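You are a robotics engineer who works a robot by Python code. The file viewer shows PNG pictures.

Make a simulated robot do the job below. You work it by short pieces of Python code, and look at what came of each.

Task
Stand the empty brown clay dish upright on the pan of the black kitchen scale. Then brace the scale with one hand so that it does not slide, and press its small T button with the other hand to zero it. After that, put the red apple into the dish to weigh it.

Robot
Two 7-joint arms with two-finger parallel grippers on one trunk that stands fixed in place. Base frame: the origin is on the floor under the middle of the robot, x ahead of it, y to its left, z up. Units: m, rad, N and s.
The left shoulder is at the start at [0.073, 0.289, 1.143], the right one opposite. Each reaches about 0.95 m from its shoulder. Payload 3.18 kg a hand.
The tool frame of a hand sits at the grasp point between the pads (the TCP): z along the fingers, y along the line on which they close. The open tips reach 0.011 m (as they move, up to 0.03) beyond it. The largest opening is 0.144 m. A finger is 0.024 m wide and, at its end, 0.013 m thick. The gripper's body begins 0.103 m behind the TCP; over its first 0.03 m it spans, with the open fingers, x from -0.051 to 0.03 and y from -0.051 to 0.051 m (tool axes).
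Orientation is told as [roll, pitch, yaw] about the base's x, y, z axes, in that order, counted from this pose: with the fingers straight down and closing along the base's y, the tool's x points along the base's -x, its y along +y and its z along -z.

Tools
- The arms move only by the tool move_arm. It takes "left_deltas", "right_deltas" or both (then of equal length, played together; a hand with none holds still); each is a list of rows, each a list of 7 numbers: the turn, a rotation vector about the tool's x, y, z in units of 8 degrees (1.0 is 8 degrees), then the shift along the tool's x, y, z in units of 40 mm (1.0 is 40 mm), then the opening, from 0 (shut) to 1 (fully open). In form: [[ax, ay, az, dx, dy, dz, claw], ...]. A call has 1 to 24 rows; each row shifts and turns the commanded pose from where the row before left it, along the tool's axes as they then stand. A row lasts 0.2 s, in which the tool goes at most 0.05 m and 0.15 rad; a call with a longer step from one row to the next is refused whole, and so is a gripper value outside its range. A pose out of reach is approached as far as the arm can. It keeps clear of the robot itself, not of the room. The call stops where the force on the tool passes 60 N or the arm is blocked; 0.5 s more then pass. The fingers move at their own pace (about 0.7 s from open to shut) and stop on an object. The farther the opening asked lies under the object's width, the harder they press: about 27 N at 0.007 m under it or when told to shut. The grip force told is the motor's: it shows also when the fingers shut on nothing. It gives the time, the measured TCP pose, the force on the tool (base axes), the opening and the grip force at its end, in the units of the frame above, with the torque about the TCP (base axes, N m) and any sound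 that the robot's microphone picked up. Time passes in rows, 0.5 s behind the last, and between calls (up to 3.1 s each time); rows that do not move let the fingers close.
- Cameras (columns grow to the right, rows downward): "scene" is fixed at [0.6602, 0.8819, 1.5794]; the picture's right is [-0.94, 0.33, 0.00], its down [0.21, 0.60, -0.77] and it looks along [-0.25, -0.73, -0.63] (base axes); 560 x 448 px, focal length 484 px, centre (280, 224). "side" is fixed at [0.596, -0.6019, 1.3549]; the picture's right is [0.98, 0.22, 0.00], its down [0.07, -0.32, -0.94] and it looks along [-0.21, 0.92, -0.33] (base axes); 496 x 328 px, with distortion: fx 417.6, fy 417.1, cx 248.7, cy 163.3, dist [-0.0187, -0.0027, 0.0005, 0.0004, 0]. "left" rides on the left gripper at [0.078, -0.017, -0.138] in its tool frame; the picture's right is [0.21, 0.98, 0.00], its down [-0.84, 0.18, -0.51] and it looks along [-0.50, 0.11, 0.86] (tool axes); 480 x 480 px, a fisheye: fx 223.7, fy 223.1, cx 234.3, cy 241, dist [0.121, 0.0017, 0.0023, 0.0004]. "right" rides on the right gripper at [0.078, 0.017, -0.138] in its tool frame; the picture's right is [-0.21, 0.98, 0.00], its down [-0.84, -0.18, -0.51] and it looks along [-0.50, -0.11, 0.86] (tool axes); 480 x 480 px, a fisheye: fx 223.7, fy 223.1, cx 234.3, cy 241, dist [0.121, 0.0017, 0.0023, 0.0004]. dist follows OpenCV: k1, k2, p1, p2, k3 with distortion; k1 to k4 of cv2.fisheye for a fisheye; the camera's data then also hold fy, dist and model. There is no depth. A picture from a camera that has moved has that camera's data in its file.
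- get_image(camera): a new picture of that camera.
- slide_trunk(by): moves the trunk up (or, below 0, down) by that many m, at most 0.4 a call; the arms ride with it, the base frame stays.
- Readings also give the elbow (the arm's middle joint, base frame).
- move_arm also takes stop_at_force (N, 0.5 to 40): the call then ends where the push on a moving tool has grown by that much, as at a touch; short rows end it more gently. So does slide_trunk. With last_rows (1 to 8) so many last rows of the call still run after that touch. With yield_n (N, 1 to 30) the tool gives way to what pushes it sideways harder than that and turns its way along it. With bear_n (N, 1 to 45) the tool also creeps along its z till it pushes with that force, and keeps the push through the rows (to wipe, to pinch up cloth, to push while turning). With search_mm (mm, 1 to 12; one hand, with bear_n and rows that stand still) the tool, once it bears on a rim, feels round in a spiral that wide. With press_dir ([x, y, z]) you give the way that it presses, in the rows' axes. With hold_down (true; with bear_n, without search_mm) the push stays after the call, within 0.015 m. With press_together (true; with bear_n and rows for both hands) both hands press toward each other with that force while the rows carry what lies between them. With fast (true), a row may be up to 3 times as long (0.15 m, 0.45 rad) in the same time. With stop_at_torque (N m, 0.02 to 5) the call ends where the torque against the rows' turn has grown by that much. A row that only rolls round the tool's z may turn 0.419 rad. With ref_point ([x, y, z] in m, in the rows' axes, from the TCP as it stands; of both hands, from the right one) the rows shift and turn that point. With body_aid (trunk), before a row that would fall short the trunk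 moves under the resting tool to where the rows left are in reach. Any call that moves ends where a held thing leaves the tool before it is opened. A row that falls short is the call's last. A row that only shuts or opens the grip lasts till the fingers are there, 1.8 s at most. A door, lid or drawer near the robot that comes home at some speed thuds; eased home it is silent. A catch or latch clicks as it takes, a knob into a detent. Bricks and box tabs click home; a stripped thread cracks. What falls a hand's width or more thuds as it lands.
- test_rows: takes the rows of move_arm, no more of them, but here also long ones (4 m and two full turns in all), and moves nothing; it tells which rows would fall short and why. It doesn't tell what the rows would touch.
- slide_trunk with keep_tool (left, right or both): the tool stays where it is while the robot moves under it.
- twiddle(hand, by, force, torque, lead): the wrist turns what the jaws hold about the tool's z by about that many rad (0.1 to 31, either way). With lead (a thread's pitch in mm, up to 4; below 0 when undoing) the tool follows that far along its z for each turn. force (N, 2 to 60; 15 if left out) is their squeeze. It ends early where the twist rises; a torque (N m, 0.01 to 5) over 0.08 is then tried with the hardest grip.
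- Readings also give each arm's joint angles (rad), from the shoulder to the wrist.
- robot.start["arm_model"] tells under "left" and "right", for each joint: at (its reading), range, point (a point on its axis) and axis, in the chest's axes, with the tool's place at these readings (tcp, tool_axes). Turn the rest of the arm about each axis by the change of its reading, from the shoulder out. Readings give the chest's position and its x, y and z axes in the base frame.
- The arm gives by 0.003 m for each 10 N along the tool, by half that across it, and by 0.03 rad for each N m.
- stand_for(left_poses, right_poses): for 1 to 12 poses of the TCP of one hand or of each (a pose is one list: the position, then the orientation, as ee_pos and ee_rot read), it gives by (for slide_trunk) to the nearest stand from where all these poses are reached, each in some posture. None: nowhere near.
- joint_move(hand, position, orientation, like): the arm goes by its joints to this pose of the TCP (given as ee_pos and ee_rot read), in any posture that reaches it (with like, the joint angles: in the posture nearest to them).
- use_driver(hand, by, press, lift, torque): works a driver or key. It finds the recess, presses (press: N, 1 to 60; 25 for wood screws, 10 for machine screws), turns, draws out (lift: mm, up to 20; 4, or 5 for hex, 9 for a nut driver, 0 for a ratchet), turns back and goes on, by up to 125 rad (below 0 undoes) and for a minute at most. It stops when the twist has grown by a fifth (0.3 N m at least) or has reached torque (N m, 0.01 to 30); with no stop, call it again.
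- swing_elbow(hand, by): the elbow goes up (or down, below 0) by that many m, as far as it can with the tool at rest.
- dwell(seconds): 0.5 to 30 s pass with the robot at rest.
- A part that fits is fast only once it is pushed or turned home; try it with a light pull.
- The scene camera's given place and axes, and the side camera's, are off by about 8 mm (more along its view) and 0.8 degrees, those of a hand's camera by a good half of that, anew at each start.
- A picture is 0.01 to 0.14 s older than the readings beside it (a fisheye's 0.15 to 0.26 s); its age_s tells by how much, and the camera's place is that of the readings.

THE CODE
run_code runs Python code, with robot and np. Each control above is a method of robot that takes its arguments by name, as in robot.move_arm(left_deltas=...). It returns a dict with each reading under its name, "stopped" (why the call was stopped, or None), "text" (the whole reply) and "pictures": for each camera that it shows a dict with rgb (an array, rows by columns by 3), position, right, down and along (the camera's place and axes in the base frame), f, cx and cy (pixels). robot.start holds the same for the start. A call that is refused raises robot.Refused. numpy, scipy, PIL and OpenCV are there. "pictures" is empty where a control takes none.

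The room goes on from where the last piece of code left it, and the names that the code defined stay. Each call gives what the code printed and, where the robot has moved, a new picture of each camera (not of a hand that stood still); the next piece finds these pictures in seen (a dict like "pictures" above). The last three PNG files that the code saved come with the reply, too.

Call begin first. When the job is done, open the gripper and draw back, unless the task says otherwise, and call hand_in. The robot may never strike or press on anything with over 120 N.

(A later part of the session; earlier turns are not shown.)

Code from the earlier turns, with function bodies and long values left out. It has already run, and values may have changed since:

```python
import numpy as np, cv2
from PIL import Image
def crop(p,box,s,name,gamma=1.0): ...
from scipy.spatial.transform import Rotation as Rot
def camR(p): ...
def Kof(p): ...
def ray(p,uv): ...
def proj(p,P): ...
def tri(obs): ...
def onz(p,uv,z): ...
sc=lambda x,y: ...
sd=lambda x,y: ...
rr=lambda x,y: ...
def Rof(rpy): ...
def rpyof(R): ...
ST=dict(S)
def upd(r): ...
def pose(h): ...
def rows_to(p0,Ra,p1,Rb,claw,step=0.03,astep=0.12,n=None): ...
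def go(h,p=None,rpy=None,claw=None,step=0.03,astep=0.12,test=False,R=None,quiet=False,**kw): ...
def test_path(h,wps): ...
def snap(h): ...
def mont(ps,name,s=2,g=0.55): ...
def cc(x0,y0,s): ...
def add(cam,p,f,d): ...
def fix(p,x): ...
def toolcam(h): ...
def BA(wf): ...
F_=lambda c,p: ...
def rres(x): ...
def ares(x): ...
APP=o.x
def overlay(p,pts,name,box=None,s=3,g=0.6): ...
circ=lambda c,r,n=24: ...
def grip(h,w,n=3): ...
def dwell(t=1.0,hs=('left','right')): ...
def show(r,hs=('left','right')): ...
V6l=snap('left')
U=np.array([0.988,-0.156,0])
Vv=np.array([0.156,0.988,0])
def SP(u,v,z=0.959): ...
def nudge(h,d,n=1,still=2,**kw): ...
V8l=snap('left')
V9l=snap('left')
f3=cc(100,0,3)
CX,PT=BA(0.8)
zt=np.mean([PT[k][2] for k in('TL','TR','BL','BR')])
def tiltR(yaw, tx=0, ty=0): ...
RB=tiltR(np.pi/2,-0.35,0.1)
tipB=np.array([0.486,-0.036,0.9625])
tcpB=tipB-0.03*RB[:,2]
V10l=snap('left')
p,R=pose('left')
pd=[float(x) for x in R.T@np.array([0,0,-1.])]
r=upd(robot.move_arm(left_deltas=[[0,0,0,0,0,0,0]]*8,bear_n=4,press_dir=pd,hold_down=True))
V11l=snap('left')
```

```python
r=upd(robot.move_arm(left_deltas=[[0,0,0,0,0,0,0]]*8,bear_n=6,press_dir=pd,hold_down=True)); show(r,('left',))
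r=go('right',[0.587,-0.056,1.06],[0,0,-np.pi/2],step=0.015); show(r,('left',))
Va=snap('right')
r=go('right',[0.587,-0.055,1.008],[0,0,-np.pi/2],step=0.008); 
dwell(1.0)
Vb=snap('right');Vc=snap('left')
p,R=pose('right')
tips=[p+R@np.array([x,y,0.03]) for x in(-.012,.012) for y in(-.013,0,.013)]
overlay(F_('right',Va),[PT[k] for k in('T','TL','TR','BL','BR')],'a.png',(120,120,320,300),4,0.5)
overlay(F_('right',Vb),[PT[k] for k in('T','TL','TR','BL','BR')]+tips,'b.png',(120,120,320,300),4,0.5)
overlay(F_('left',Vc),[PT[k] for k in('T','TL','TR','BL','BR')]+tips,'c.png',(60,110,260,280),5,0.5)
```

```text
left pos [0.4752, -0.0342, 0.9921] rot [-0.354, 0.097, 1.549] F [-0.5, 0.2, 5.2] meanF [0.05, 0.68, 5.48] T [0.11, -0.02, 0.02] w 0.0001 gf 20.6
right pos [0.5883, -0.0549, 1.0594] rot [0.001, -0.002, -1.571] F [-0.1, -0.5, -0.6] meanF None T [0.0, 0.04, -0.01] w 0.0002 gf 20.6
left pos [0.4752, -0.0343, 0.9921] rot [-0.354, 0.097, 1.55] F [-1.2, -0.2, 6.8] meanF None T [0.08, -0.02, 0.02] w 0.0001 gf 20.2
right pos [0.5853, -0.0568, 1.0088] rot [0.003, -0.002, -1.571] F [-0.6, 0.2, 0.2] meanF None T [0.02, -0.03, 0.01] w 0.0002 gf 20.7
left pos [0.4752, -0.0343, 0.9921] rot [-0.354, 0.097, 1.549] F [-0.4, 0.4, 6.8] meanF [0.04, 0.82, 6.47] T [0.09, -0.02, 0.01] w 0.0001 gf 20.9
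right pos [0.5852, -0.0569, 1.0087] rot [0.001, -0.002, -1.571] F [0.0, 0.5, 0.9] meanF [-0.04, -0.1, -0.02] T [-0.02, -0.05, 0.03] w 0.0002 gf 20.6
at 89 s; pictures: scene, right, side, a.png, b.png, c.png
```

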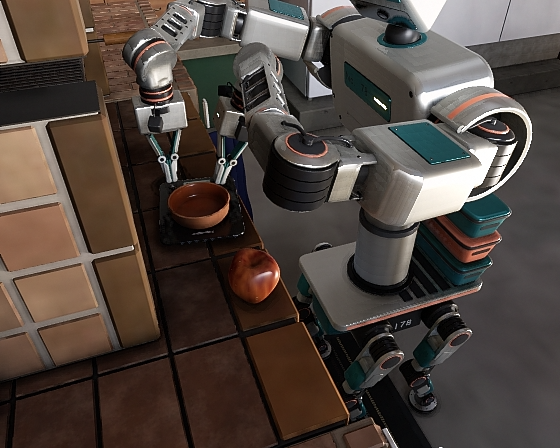

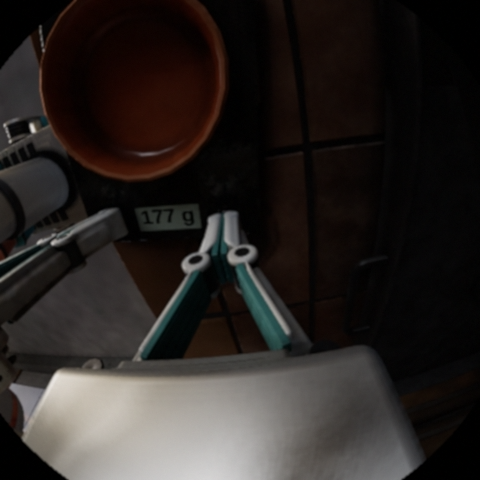

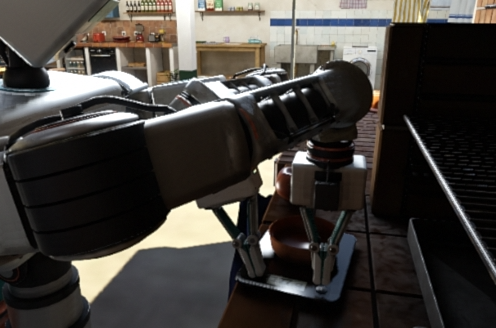

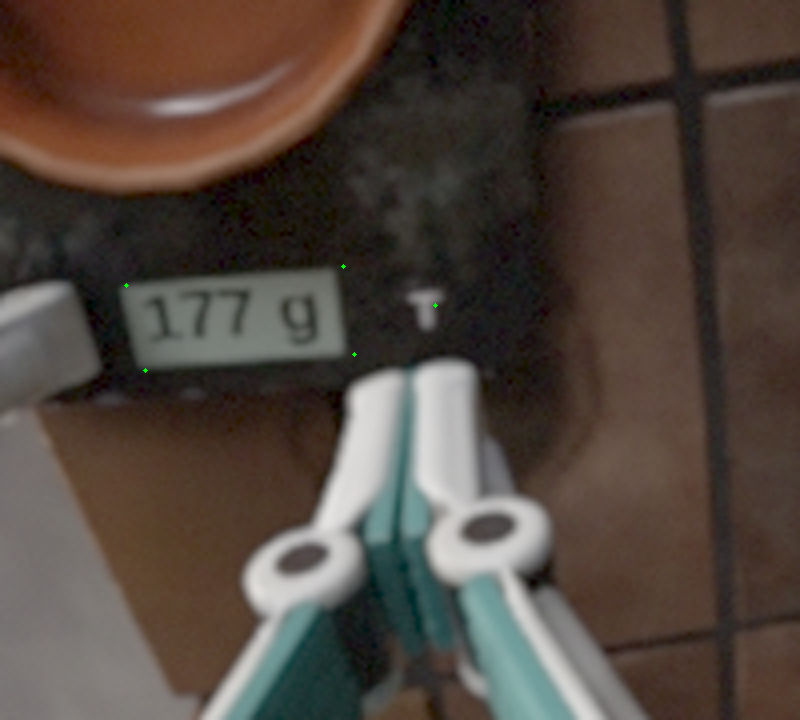

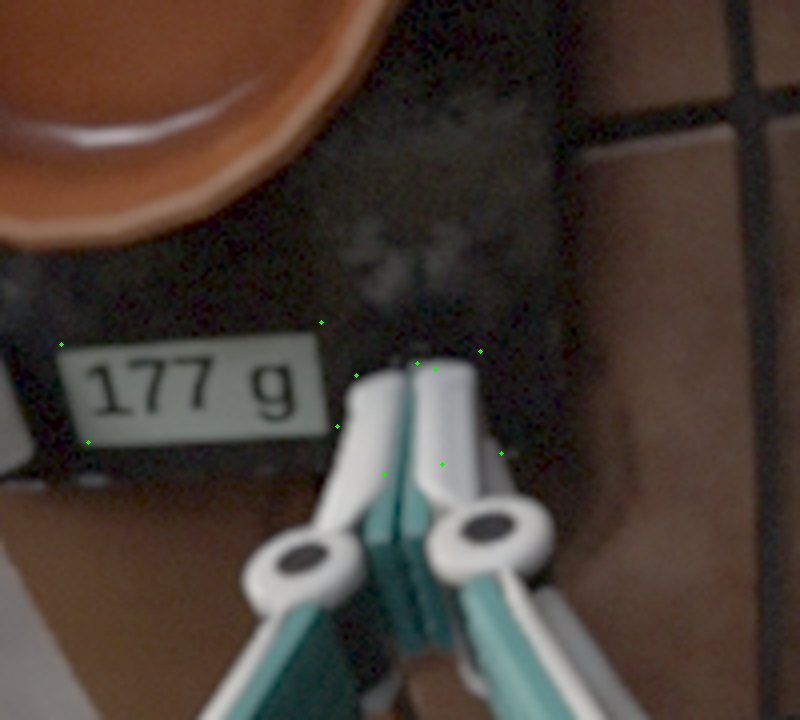

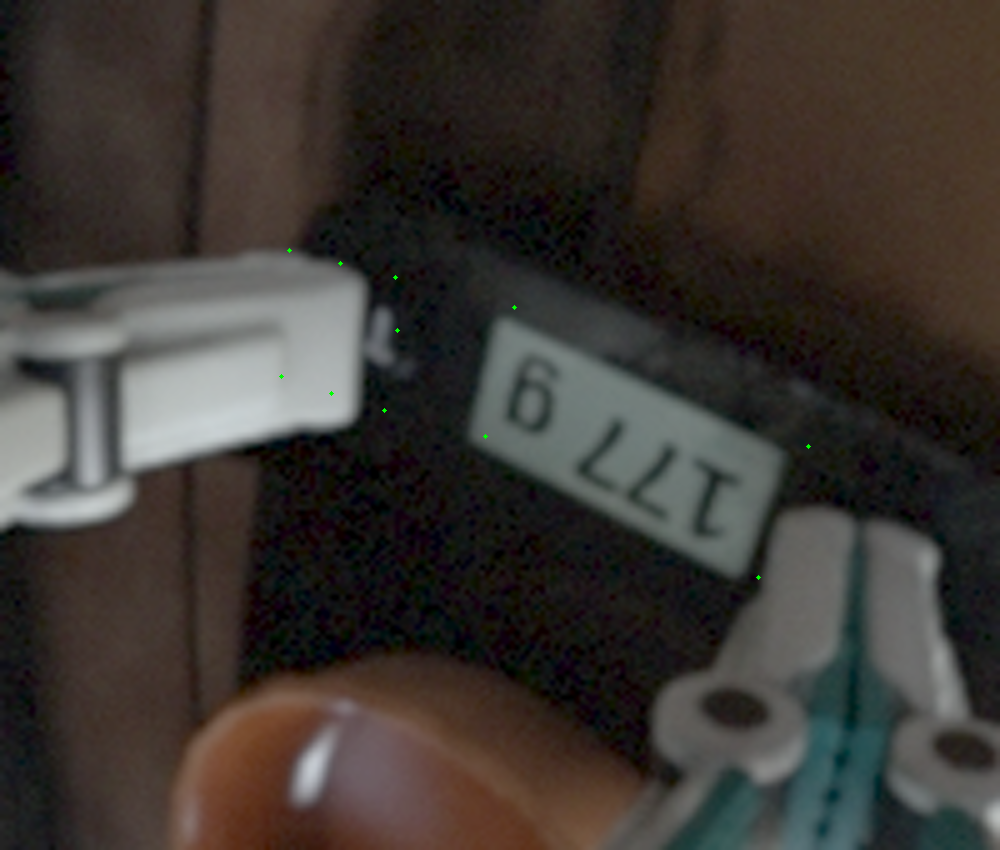

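```python
go('right',[0.5863,-0.0555,1.000],[0,0,-np.pi/2],step=0.003)
rows=[[0,0,0,0,0,0.001/0.04,0]]*16+[[0,0,0,0,0,0,0]]+[[0,0,0,0,0,-0.006/0.04,0]]*3
r=upd(robot.move_arm(right_deltas=rows,stop_at_force=6,last_rows=4)); show(r)
dwell(1.0)
crop(snap('right'),(40,120,320,300),4,'a.png',0.5)
crop(snap('left'),(60,110,280,280),5,'b.png',0.5)
```

```text
right pos [0.5856, -0.0548, 0.9992] rot [0.001, -0.002, -1.571] F [0.3, -0.1, -0.5] meanF None T [0.04, 0.02, 0.01] w 0.0002 gf 20.7
left pos [0.4752, -0.0343, 0.9921] rot [-0.354, 0.097, 1.549] F [-0.2, 2.0, 6.9] meanF None T [0.11, -0.06, 0.02] w 0.0001 gf 20.7
right pos [0.5855, -0.0543, 1.0085] rot [-0.003, 0.001, -1.572] F [-0.1, 0.2, -0.4] meanF None T [-0.02, 0.02, 0.02] w 0.0002 gf 20.4
>> a touch in row 14; it went on from row 17
>> heard: click
left pos [0.4752, -0.0343, 0.9921] rot [-0.354, 0.097, 1.549] F [0.9, 0.5, 5.9] meanF [0.41, 0.77, 6.58] T [0.06, 0.0, -0.02] w 0.0001 gf 20.5
right pos [0.5855, -0.0545, 1.0084] rot [-0.005, 0.001, -1.572] F [-0.8, -0.6, -0.1] meanF [-0.12, 0.12, -0.04] T [0.04, 0.0, 0.01] w 0.0002 gf 20.2
at 95 s; pictures: scene, side, a.png, b.png
```

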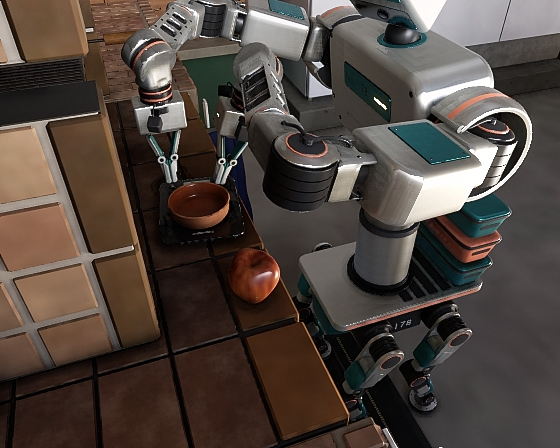

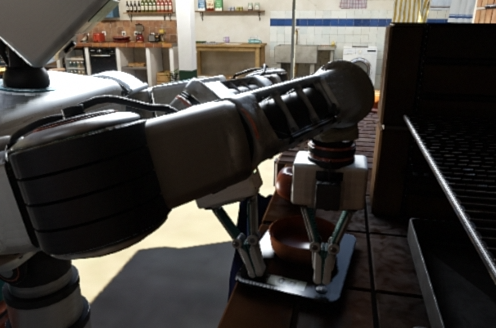

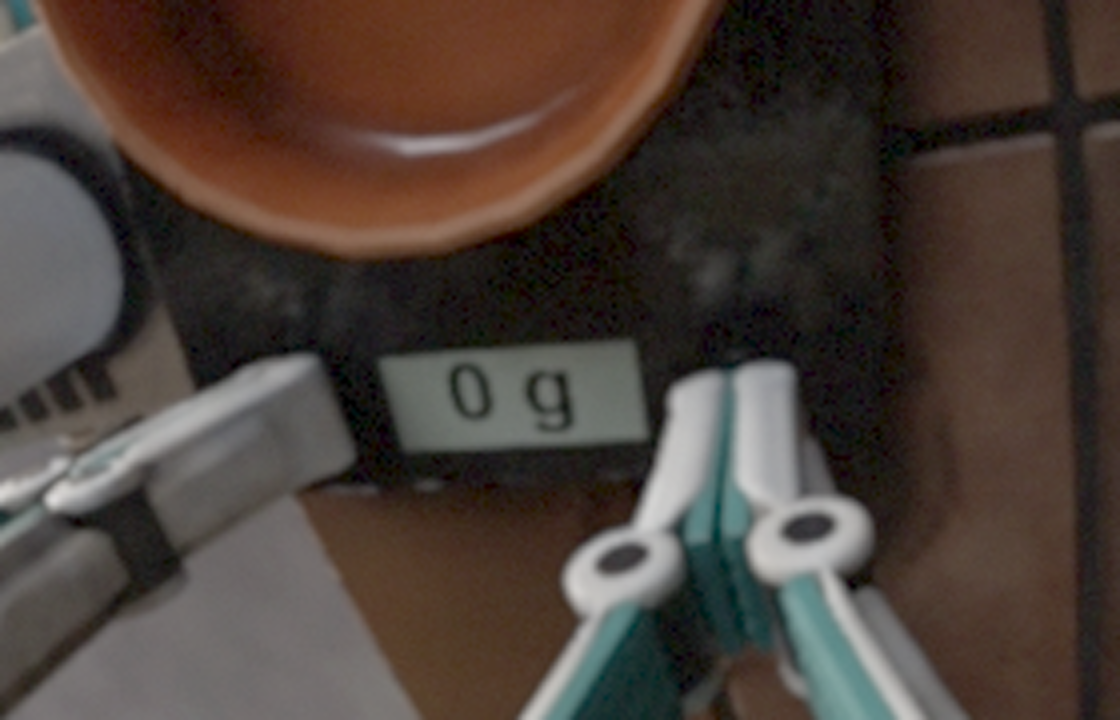

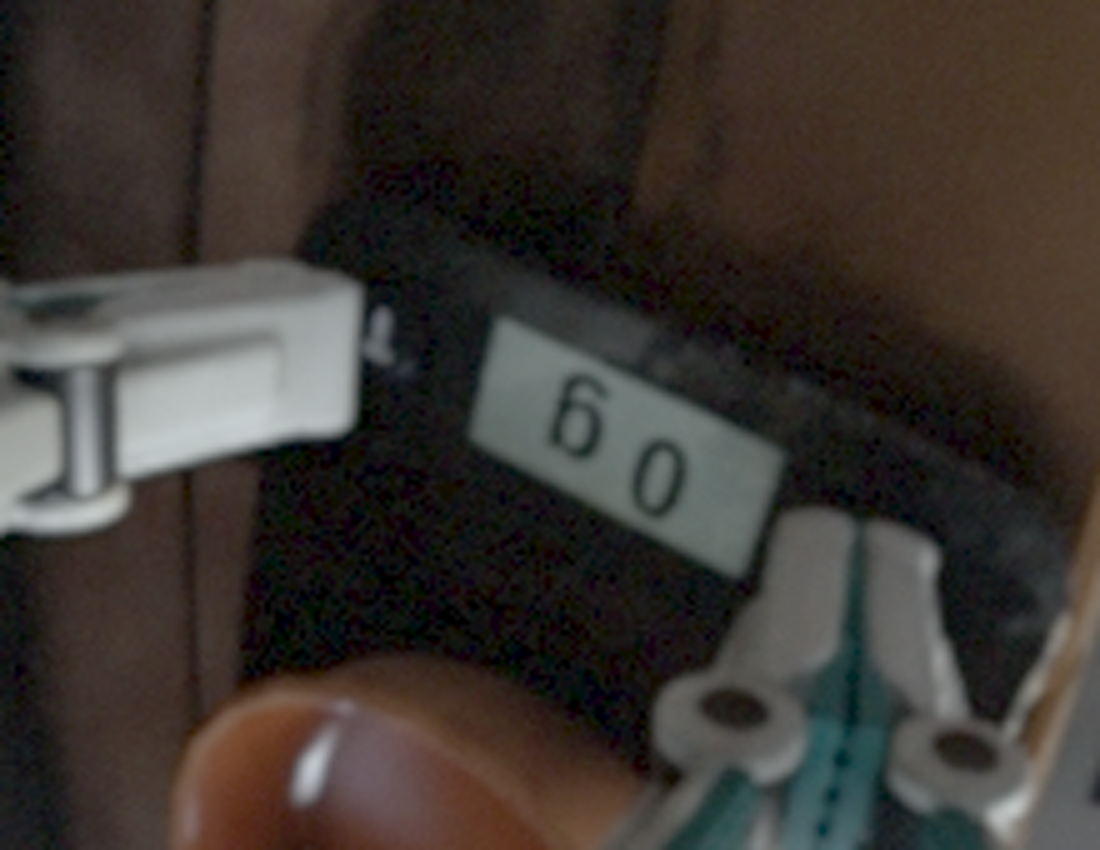

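```python
go('right',[0.585,-0.056,1.07],[0,0,-np.pi/2],step=0.02)
go('right',[0.54,-0.21,1.12],[0,0,-np.pi/2],step=0.03)
p,R=pose('left')
go('left',p+[0,0,0.02],R=R,step=0.005)
go('left',p+[0,0,0.12],R=R,step=0.02)
dwell(1.0)
crop(snap('right'),(100,0,360,140),4,'b.png',0.5)
go('left',[0.49,0.15,1.13],[0,0,np.pi/2],step=0.03)
grip('left',0.144,4)
go('left',[0.502,0.30,1.12],[0,0,np.pi/2],step=0.03)
W1=snap('left')
go('left',[0.502,0.30,1.065],[0,0,np.pi/2],step=0.015)
W2=snap('left')
overlay(F_('left',W2),circ(APP,APP[3]),'a.png',(90,70,390,330),4)
```

```text
right pos [0.5859, -0.0574, 1.0712] rot [0.006, -0.001, -1.574] F [0.0, -0.5, 0.9] meanF None T [0.0, 0.01, 0.04] w 0.0002 gf 20.7
right pos [0.5418, -0.2093, 1.1178] rot [0.001, 0.004, -1.566] F [0.2, 0.4, 0.0] meanF None T [0.04, 0.01, 0.03] w 0.0002 gf 20.5
left pos [0.4743, -0.0345, 1.0091] rot [-0.352, 0.098, 1.548] F [0.1, 0.1, -0.7] meanF None T [0.01, -0.02, 0.03] w 0.0001 gf 20.9
left pos [0.4763, -0.0339, 1.1122] rot [-0.35, 0.096, 1.556] F [-0.7, 0.1, 0.1] meanF None T [0.03, -0.01, 0.01] w 0.0001 gf 21.2
left pos [0.4762, -0.0339, 1.1122] rot [-0.35, 0.096, 1.556] F [-0.5, -0.3, -0.4] meanF [-0.06, -0.25, -0.02] T [0.02, -0.01, 0.01] w 0.0001 gf 20.5
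right pos [0.5416, -0.2108, 1.1162] rot [0.0, 0.001, -1.565] F [0.5, 0.0, -0.1] meanF [0.02, 0.03, -0.27] T [0.06, -0.01, 0.0] w 0.0002 gf 20.8
left pos [0.4881, 0.1497, 1.1303] rot [0.003, 0.004, 1.571] F [-0.6, -0.7, 0.5] meanF None T [0.03, -0.01, 0.0] w 0.0001 gf 20.2
left pos [0.4885, 0.1501, 1.1303] rot [0.003, 0.004, 1.571] F [-0.5, 0.3, 0.3] meanF [0.12, 0.09, 0.04] T [-0.01, 0.0, 0.04] w 0.1441 gf 0.0
left pos [0.5037, 0.3004, 1.1208] rot [0.002, 0.001, 1.569] F [0.0, -0.4, -0.2] meanF None T [-0.01, -0.03, 0.0] w 0.1441 gf 0.1
left pos [0.5043, 0.3009, 1.062] rot [-0.001, -0.005, 1.571] F [0.9, -1.1, -1.0] meanF None T [0.01, -0.02, 0.02] w 0.1441 gf 0.1
at 109 s; pictures: scene, right, left, side, b.png, a.png
```

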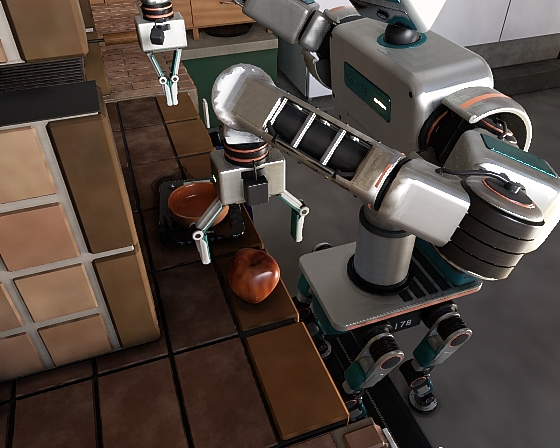

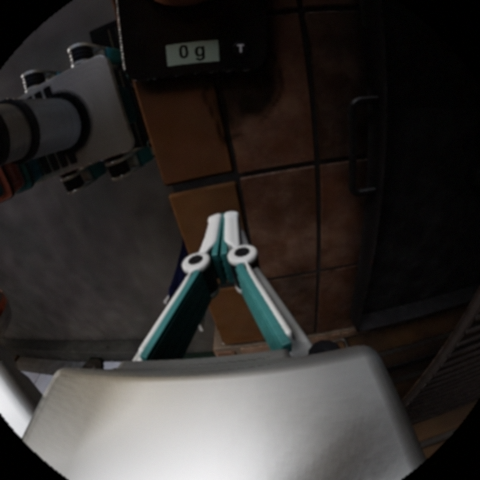

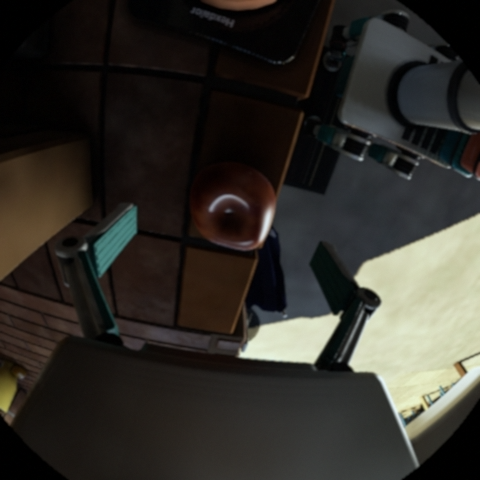

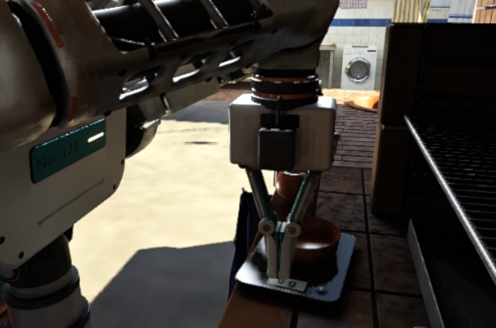

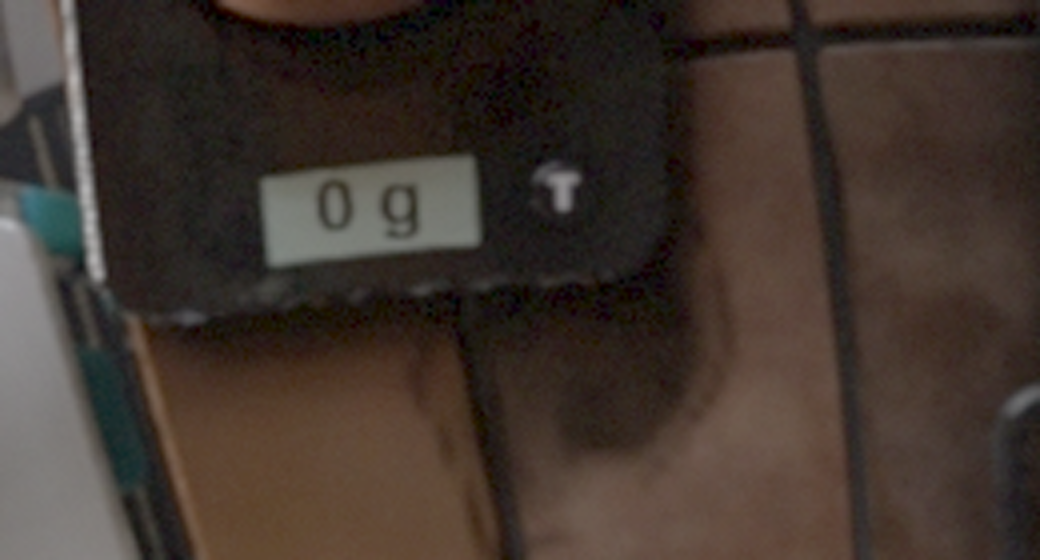

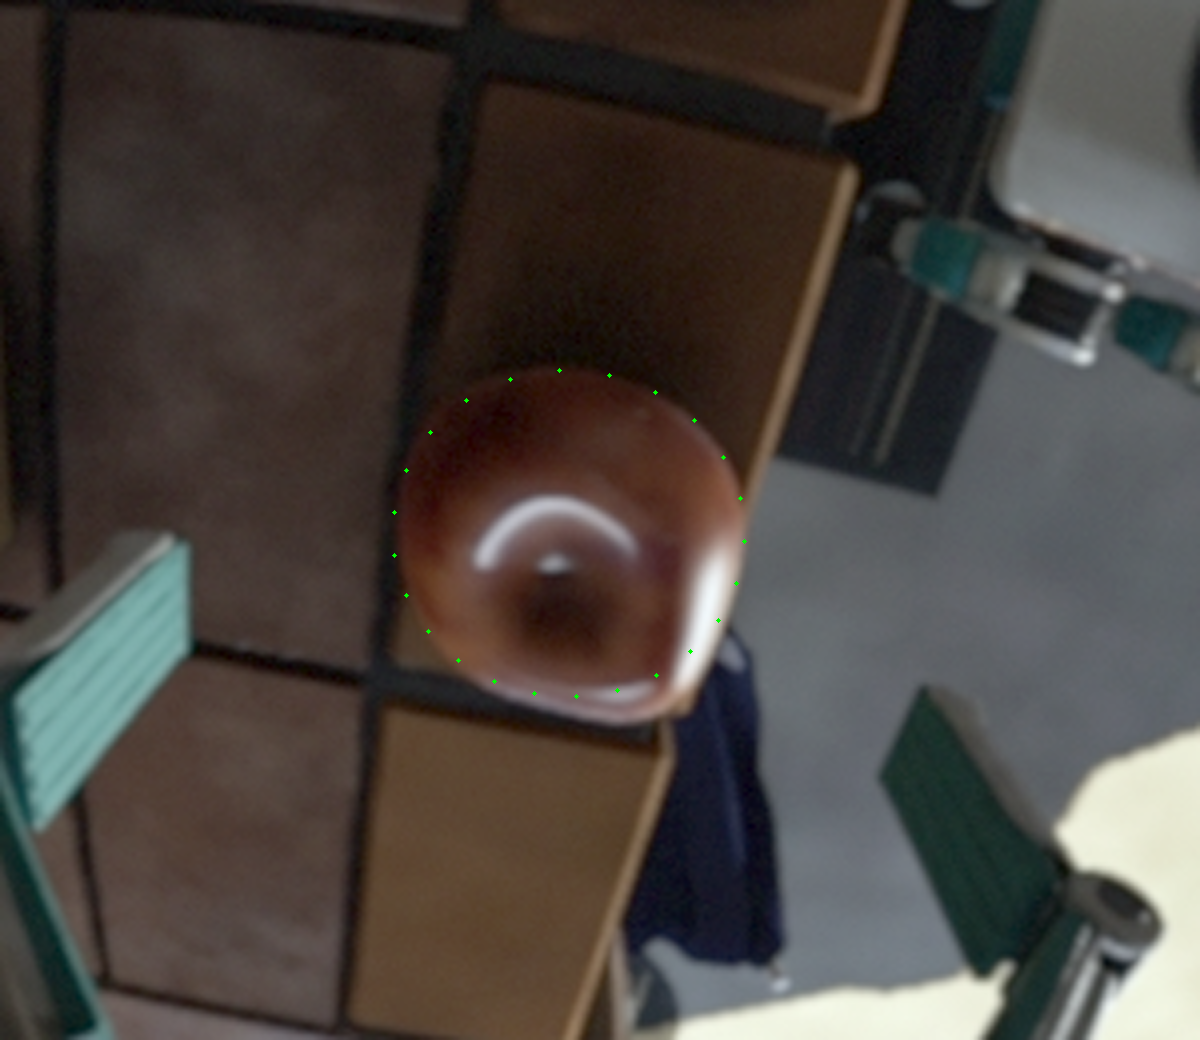

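```python
go('left',[0.5018,0.3015,1.004],[0,0,np.pi/2],step=0.008,stop_at_force=4)
grip('left',0.108,3)
W3=snap('left')
crop(W3,(90,90,390,350),3,'a.png',0.55)
crop(snap('scene'),(180,200,330,320),6,'b.png',0.7)
```

```text
left pos [0.5007, 0.2998, 1.0062] rot [-0.003, -0.005, 1.571] F [-0.5, 0.5, 0.2] meanF None T [0.01, 0.01, -0.03] w 0.1441 gf 0.0
left pos [0.5008, 0.2999, 1.0062] rot [0.0, 0.005, 1.571] F [-0.3, 0.0, 0.6] meanF [-0.04, 0.06, 0.01] T [0.03, -0.04, 0.02] w 0.108 gf 0.2
at 113 s; pictures: scene, left, side, a.png, b.png
```

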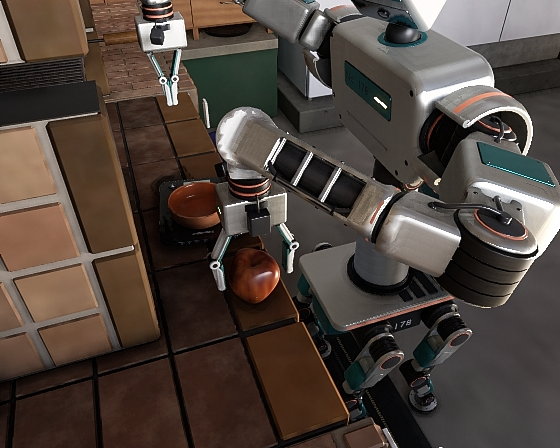

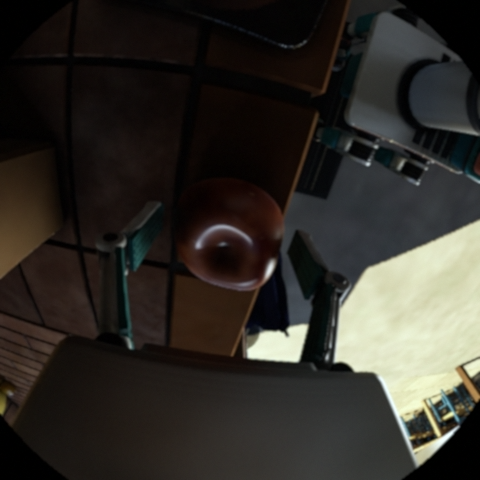

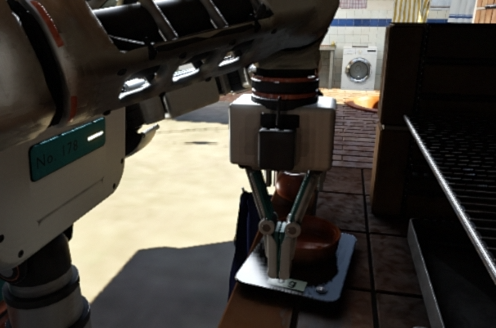

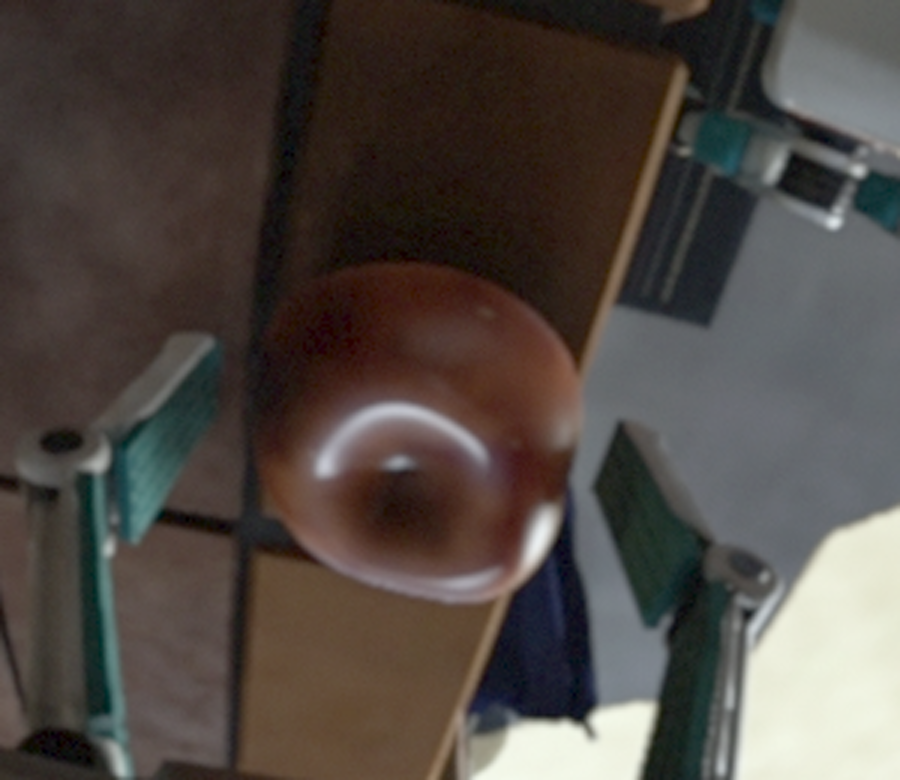

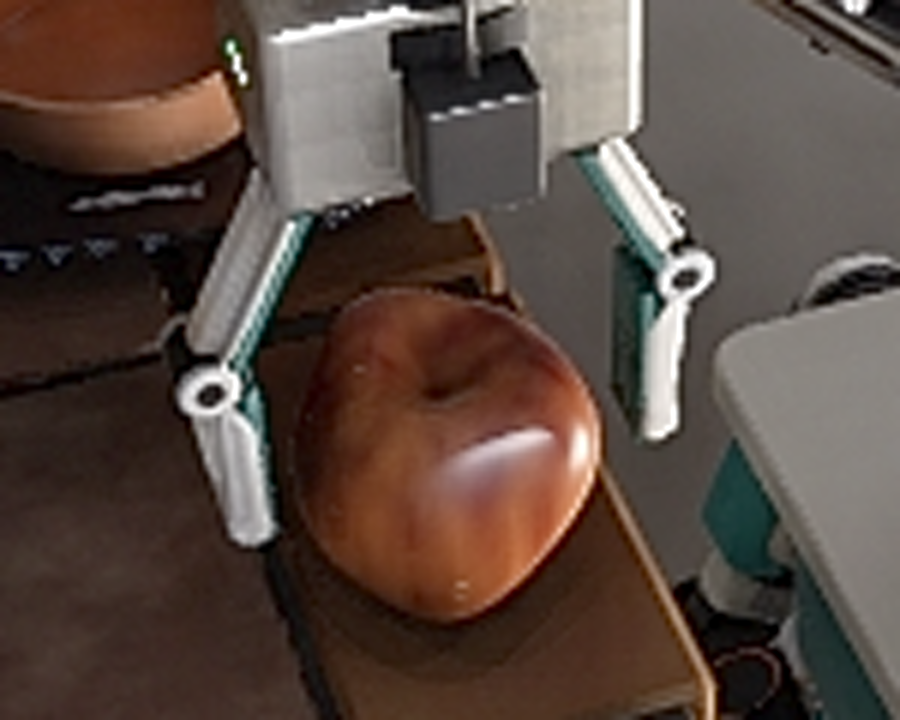

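```python
go('left',[0.5015,0.3015,1.002],[0,0,np.pi/2],step=0.003)
grip('left',0.097,3)
grip('left',0.070,5)
dwell(0.8,('left',))
zg=ST['left_ee_pos'][2]; pg=np.array(ST['left_ee_pos'])
W4=snap('left')
go('left',pg+[0,0,0.012],[0,0,np.pi/2],step=0.003)
dwell(1.5,('left',))
W5=snap('left')
Image.fromarray(np.hstack([cv2.resize((((w['rgb'][120:340,120:350]/255.)**0.55)*255).astype(np.uint8),None,fx=3,fy=3,interpolation=cv2.INTER_CUBIC) for w in(W4,W5)])).save('a.png')
crop(snap('scene'),(180,200,330,320),6,'b.png',0.7)
```

```text
left pos [0.502, 0.3019, 1.0021] rot [-0.002, -0.002, 1.57] F [0.3, 0.2, 0.0] meanF None T [-0.02, 0.0, 0.02] w 0.108 gf 0.1
left pos [0.502, 0.3019, 1.0021] rot [-0.002, -0.002, 1.57] F [-0.7, 0.8, -0.4] meanF [-0.04, 0.12, 0.32] T [0.05, 0.01, -0.02] w 0.0968 gf 0.1
left pos [0.5023, 0.302, 1.0025] rot [-0.002, -0.002, 1.57] F [1.0, 0.4, 1.3] meanF [0.94, 0.16, 0.9] T [0.05, -0.02, 0.02] w 0.0801 gf 24.5
left pos [0.5023, 0.302, 1.0025] rot [-0.002, -0.002, 1.57] F [1.6, 0.6, 2.1] meanF [1.37, 0.45, 1.07] T [0.03, -0.02, 0.0] w 0.0801 gf 24.4
left pos [0.5024, 0.3006, 1.0116] rot [-0.002, -0.002, 1.57] F [0.7, 0.1, -1.8] meanF None T [0.04, -0.01, -0.02] w 0.0801 gf 24.6
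left pos [0.5024, 0.3008, 1.0117] rot [0.0, -0.002, 1.57] F [0.2, 0.0, -2.3] meanF [0.1, 0.09, -2.48] T [0.02, 0.05, 0.0] w 0.0801 gf 24.7
at 120 s; pictures: scene, left, side, a.png, b.png
```

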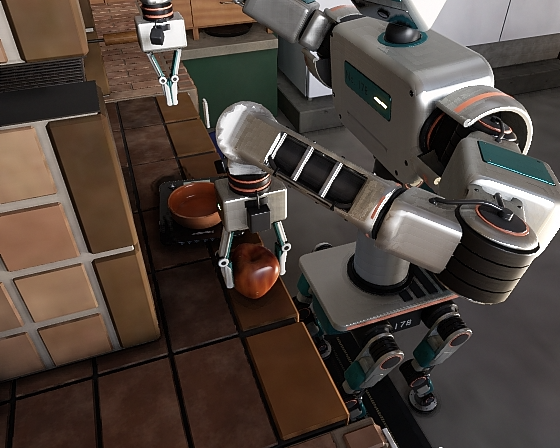

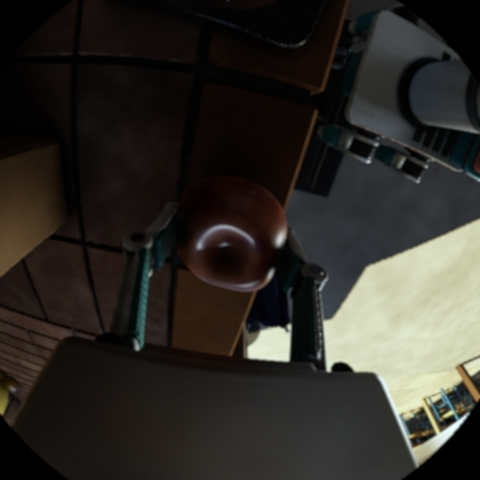

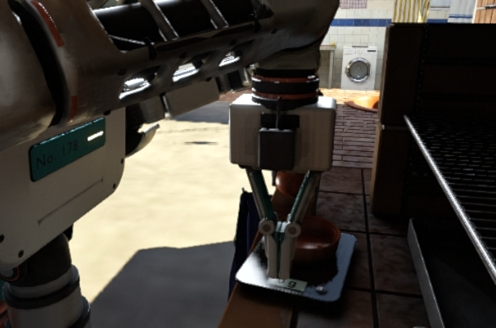

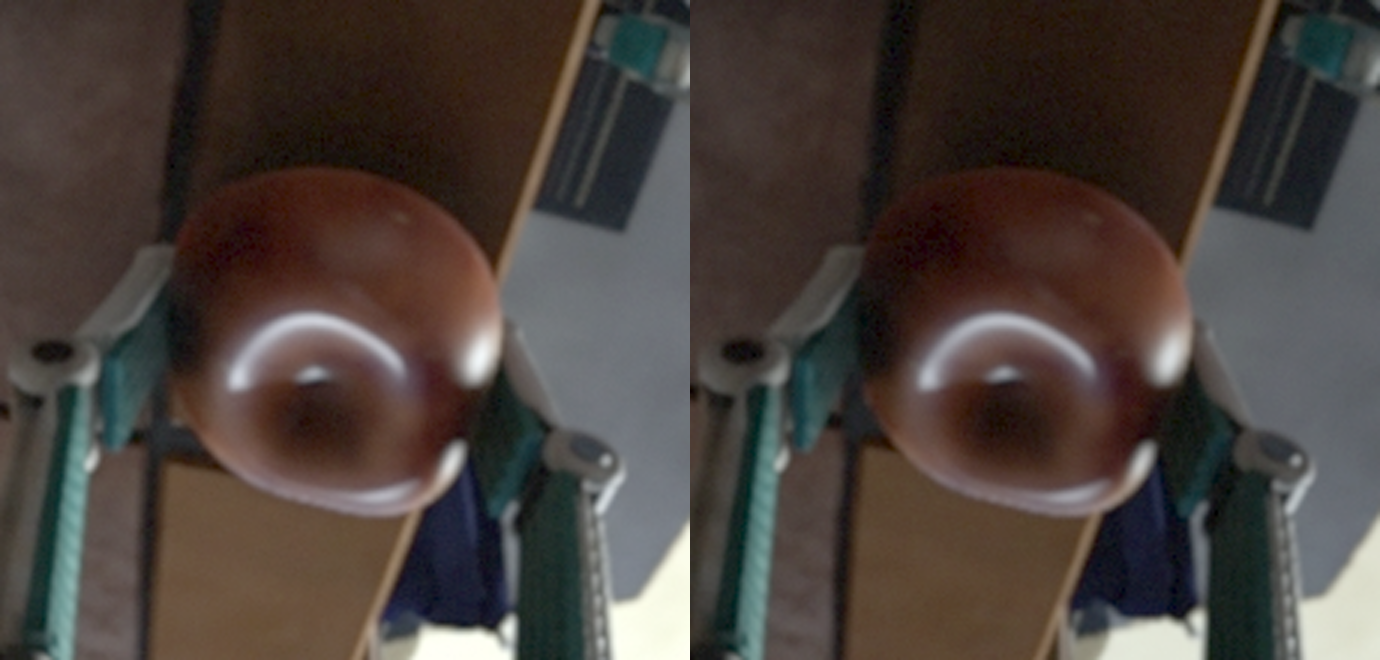

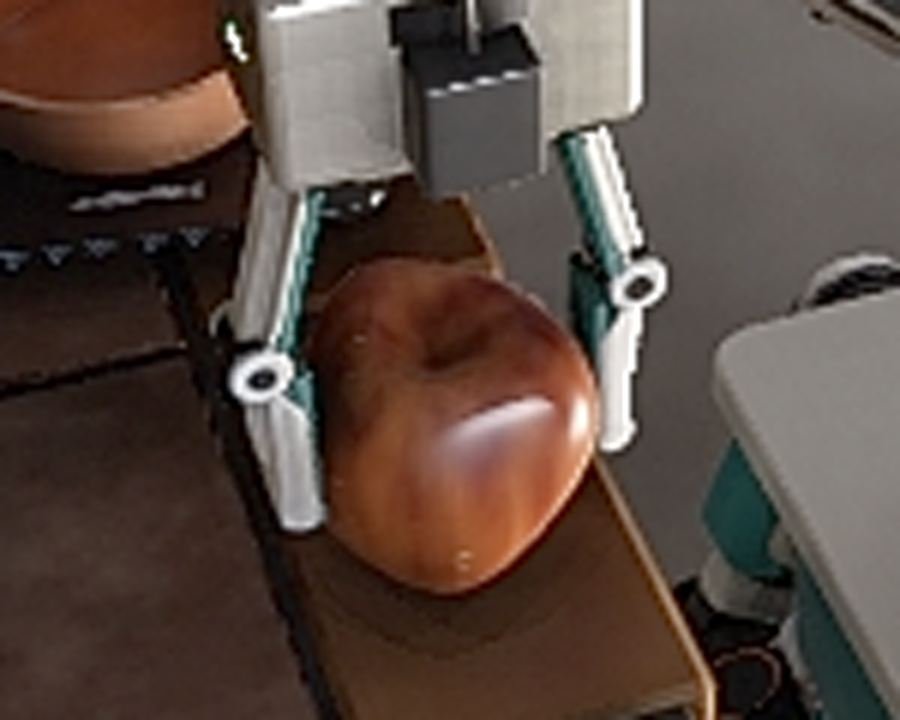

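```python
go('left',[0.502,0.301,1.10],[0,0,np.pi/2],step=0.02)
assert ST['left_grip_force']>20
go('left',[0.547,0.064,1.10],[0,0,np.pi/2],step=0.025)
go('left',[0.547,0.0645,1.045],[0,0,np.pi/2],step=0.008,stop_at_force=3)
dwell(1.0,('left',))
crop(snap('left'),(90,40,390,350),3,'a.png',0.5)
crop(snap('scene'),(140,130,270,260),7,'b.png',0.7)
```

```text
left pos [0.5002, 0.3021, 1.1017] rot [0.0, -0.002, 1.57] F [-0.3, 0.9, -2.5] meanF None T [0.02, 0.02, 0.01] w 0.0801 gf 24.5
left pos [0.549, 0.0639, 1.1003] rot [-0.003, 0.004, 1.573] F [-0.6, -0.5, -1.0] meanF None T [0.01, -0.02, 0.01] w 0.0801 gf 24.9
left pos [0.5469, 0.0635, 1.0482] rot [0.002, -0.002, 1.573] F [0.9, 0.5, -2.1] meanF None T [-0.01, 0.01, 0.01] w 0.0801 gf 24.5
left pos [0.5466, 0.0635, 1.0482] rot [0.004, -0.002, 1.571] F [0.0, -1.2, -3.3] meanF [-0.11, 0.13, -2.69] T [0.01, -0.01, 0.01] w 0.0801 gf 24.2
at 128 s; pictures: scene, left, side, a.png, b.png
```

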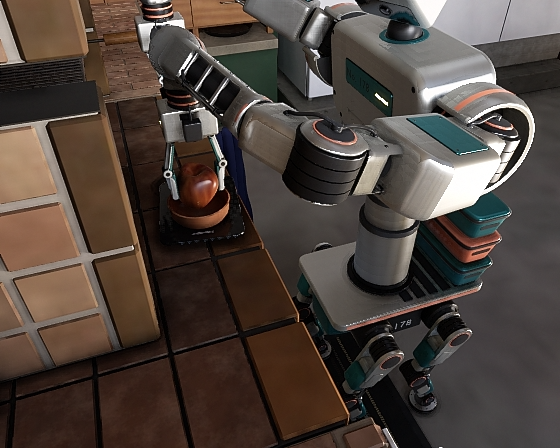

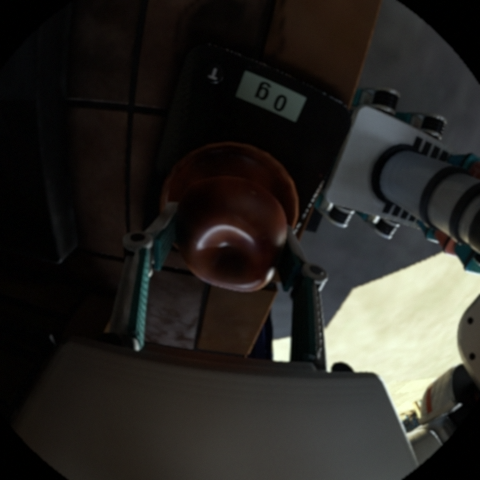

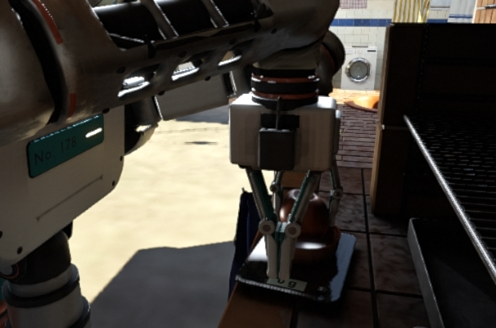

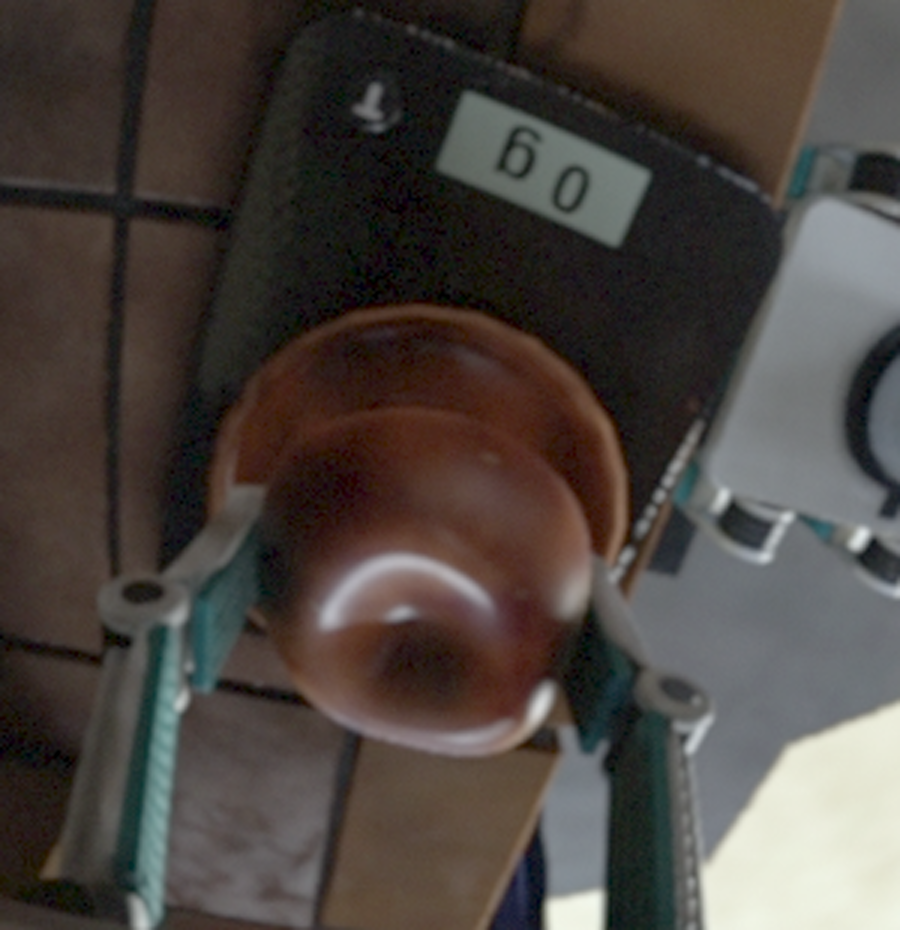

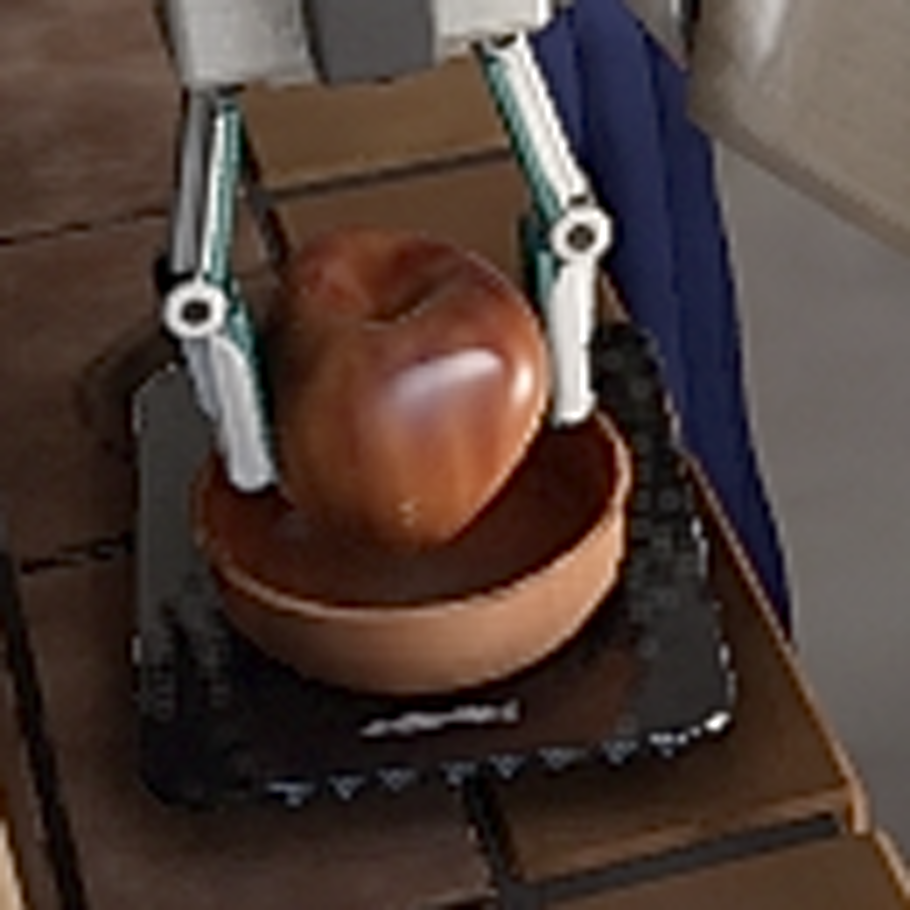

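```python
r=go('left',[0.5468,0.064,1.016],[0,0,np.pi/2],step=0.0014,stop_at_force=2.2)
r=dwell(0.8,('left',))
for i in range(6):
    if r['left_mean force'][2]>-1.2: break
    nudge('left',[0,0,-0.0007])
    r=dwell(0.8,('left',))
crop(snap('left'),(90,40,390,350),3,'a.png',0.5)
crop(snap('scene'),(140,130,270,260),7,'b.png',0.7)
```

```text
STOPPED stopped in row 19 (left hand): the force on the tool changed by as much as was asked; the commanded pose now lies on the row's line, as far along as the tool got
left pos [0.5465, 0.0651, 1.025] rot [0.004, -0.003, 1.573] F [0.2, -0.4, -1.9] meanF None T [0.0, 0.0, -0.02] w 0.0801 gf 24.6
>> stopped in row 19 (left hand): the force on the tool changed by as much as was asked; the commanded pose now lies on the row's line, as far along as the tool got
left pos [0.5467, 0.0654, 1.0249] rot [0.004, -0.002, 1.571] F [0.1, -0.8, -2.6] meanF [0.06, 0.27, -2.9] T [0.01, -0.01, -0.02] w 0.0801 gf 24.3
left pos [0.5467, 0.0655, 1.0248] rot [0.002, -0.002, 1.573] F [0.1, 0.3, 0.0] meanF [-0.46, 0.02, -1.06] T [0.02, -0.02, 0.03] w 0.0801 gf 24.4
left pos [0.5467, 0.0655, 1.0248] rot [0.002, -0.002, 1.573] F [-0.2, 0.1, -1.6] meanF [0.2, 0.11, -0.52] T [0.02, -0.04, -0.03] w 0.0801 gf 24.2
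at 135 s; pictures: scene, left, side, a.png, b.png
```

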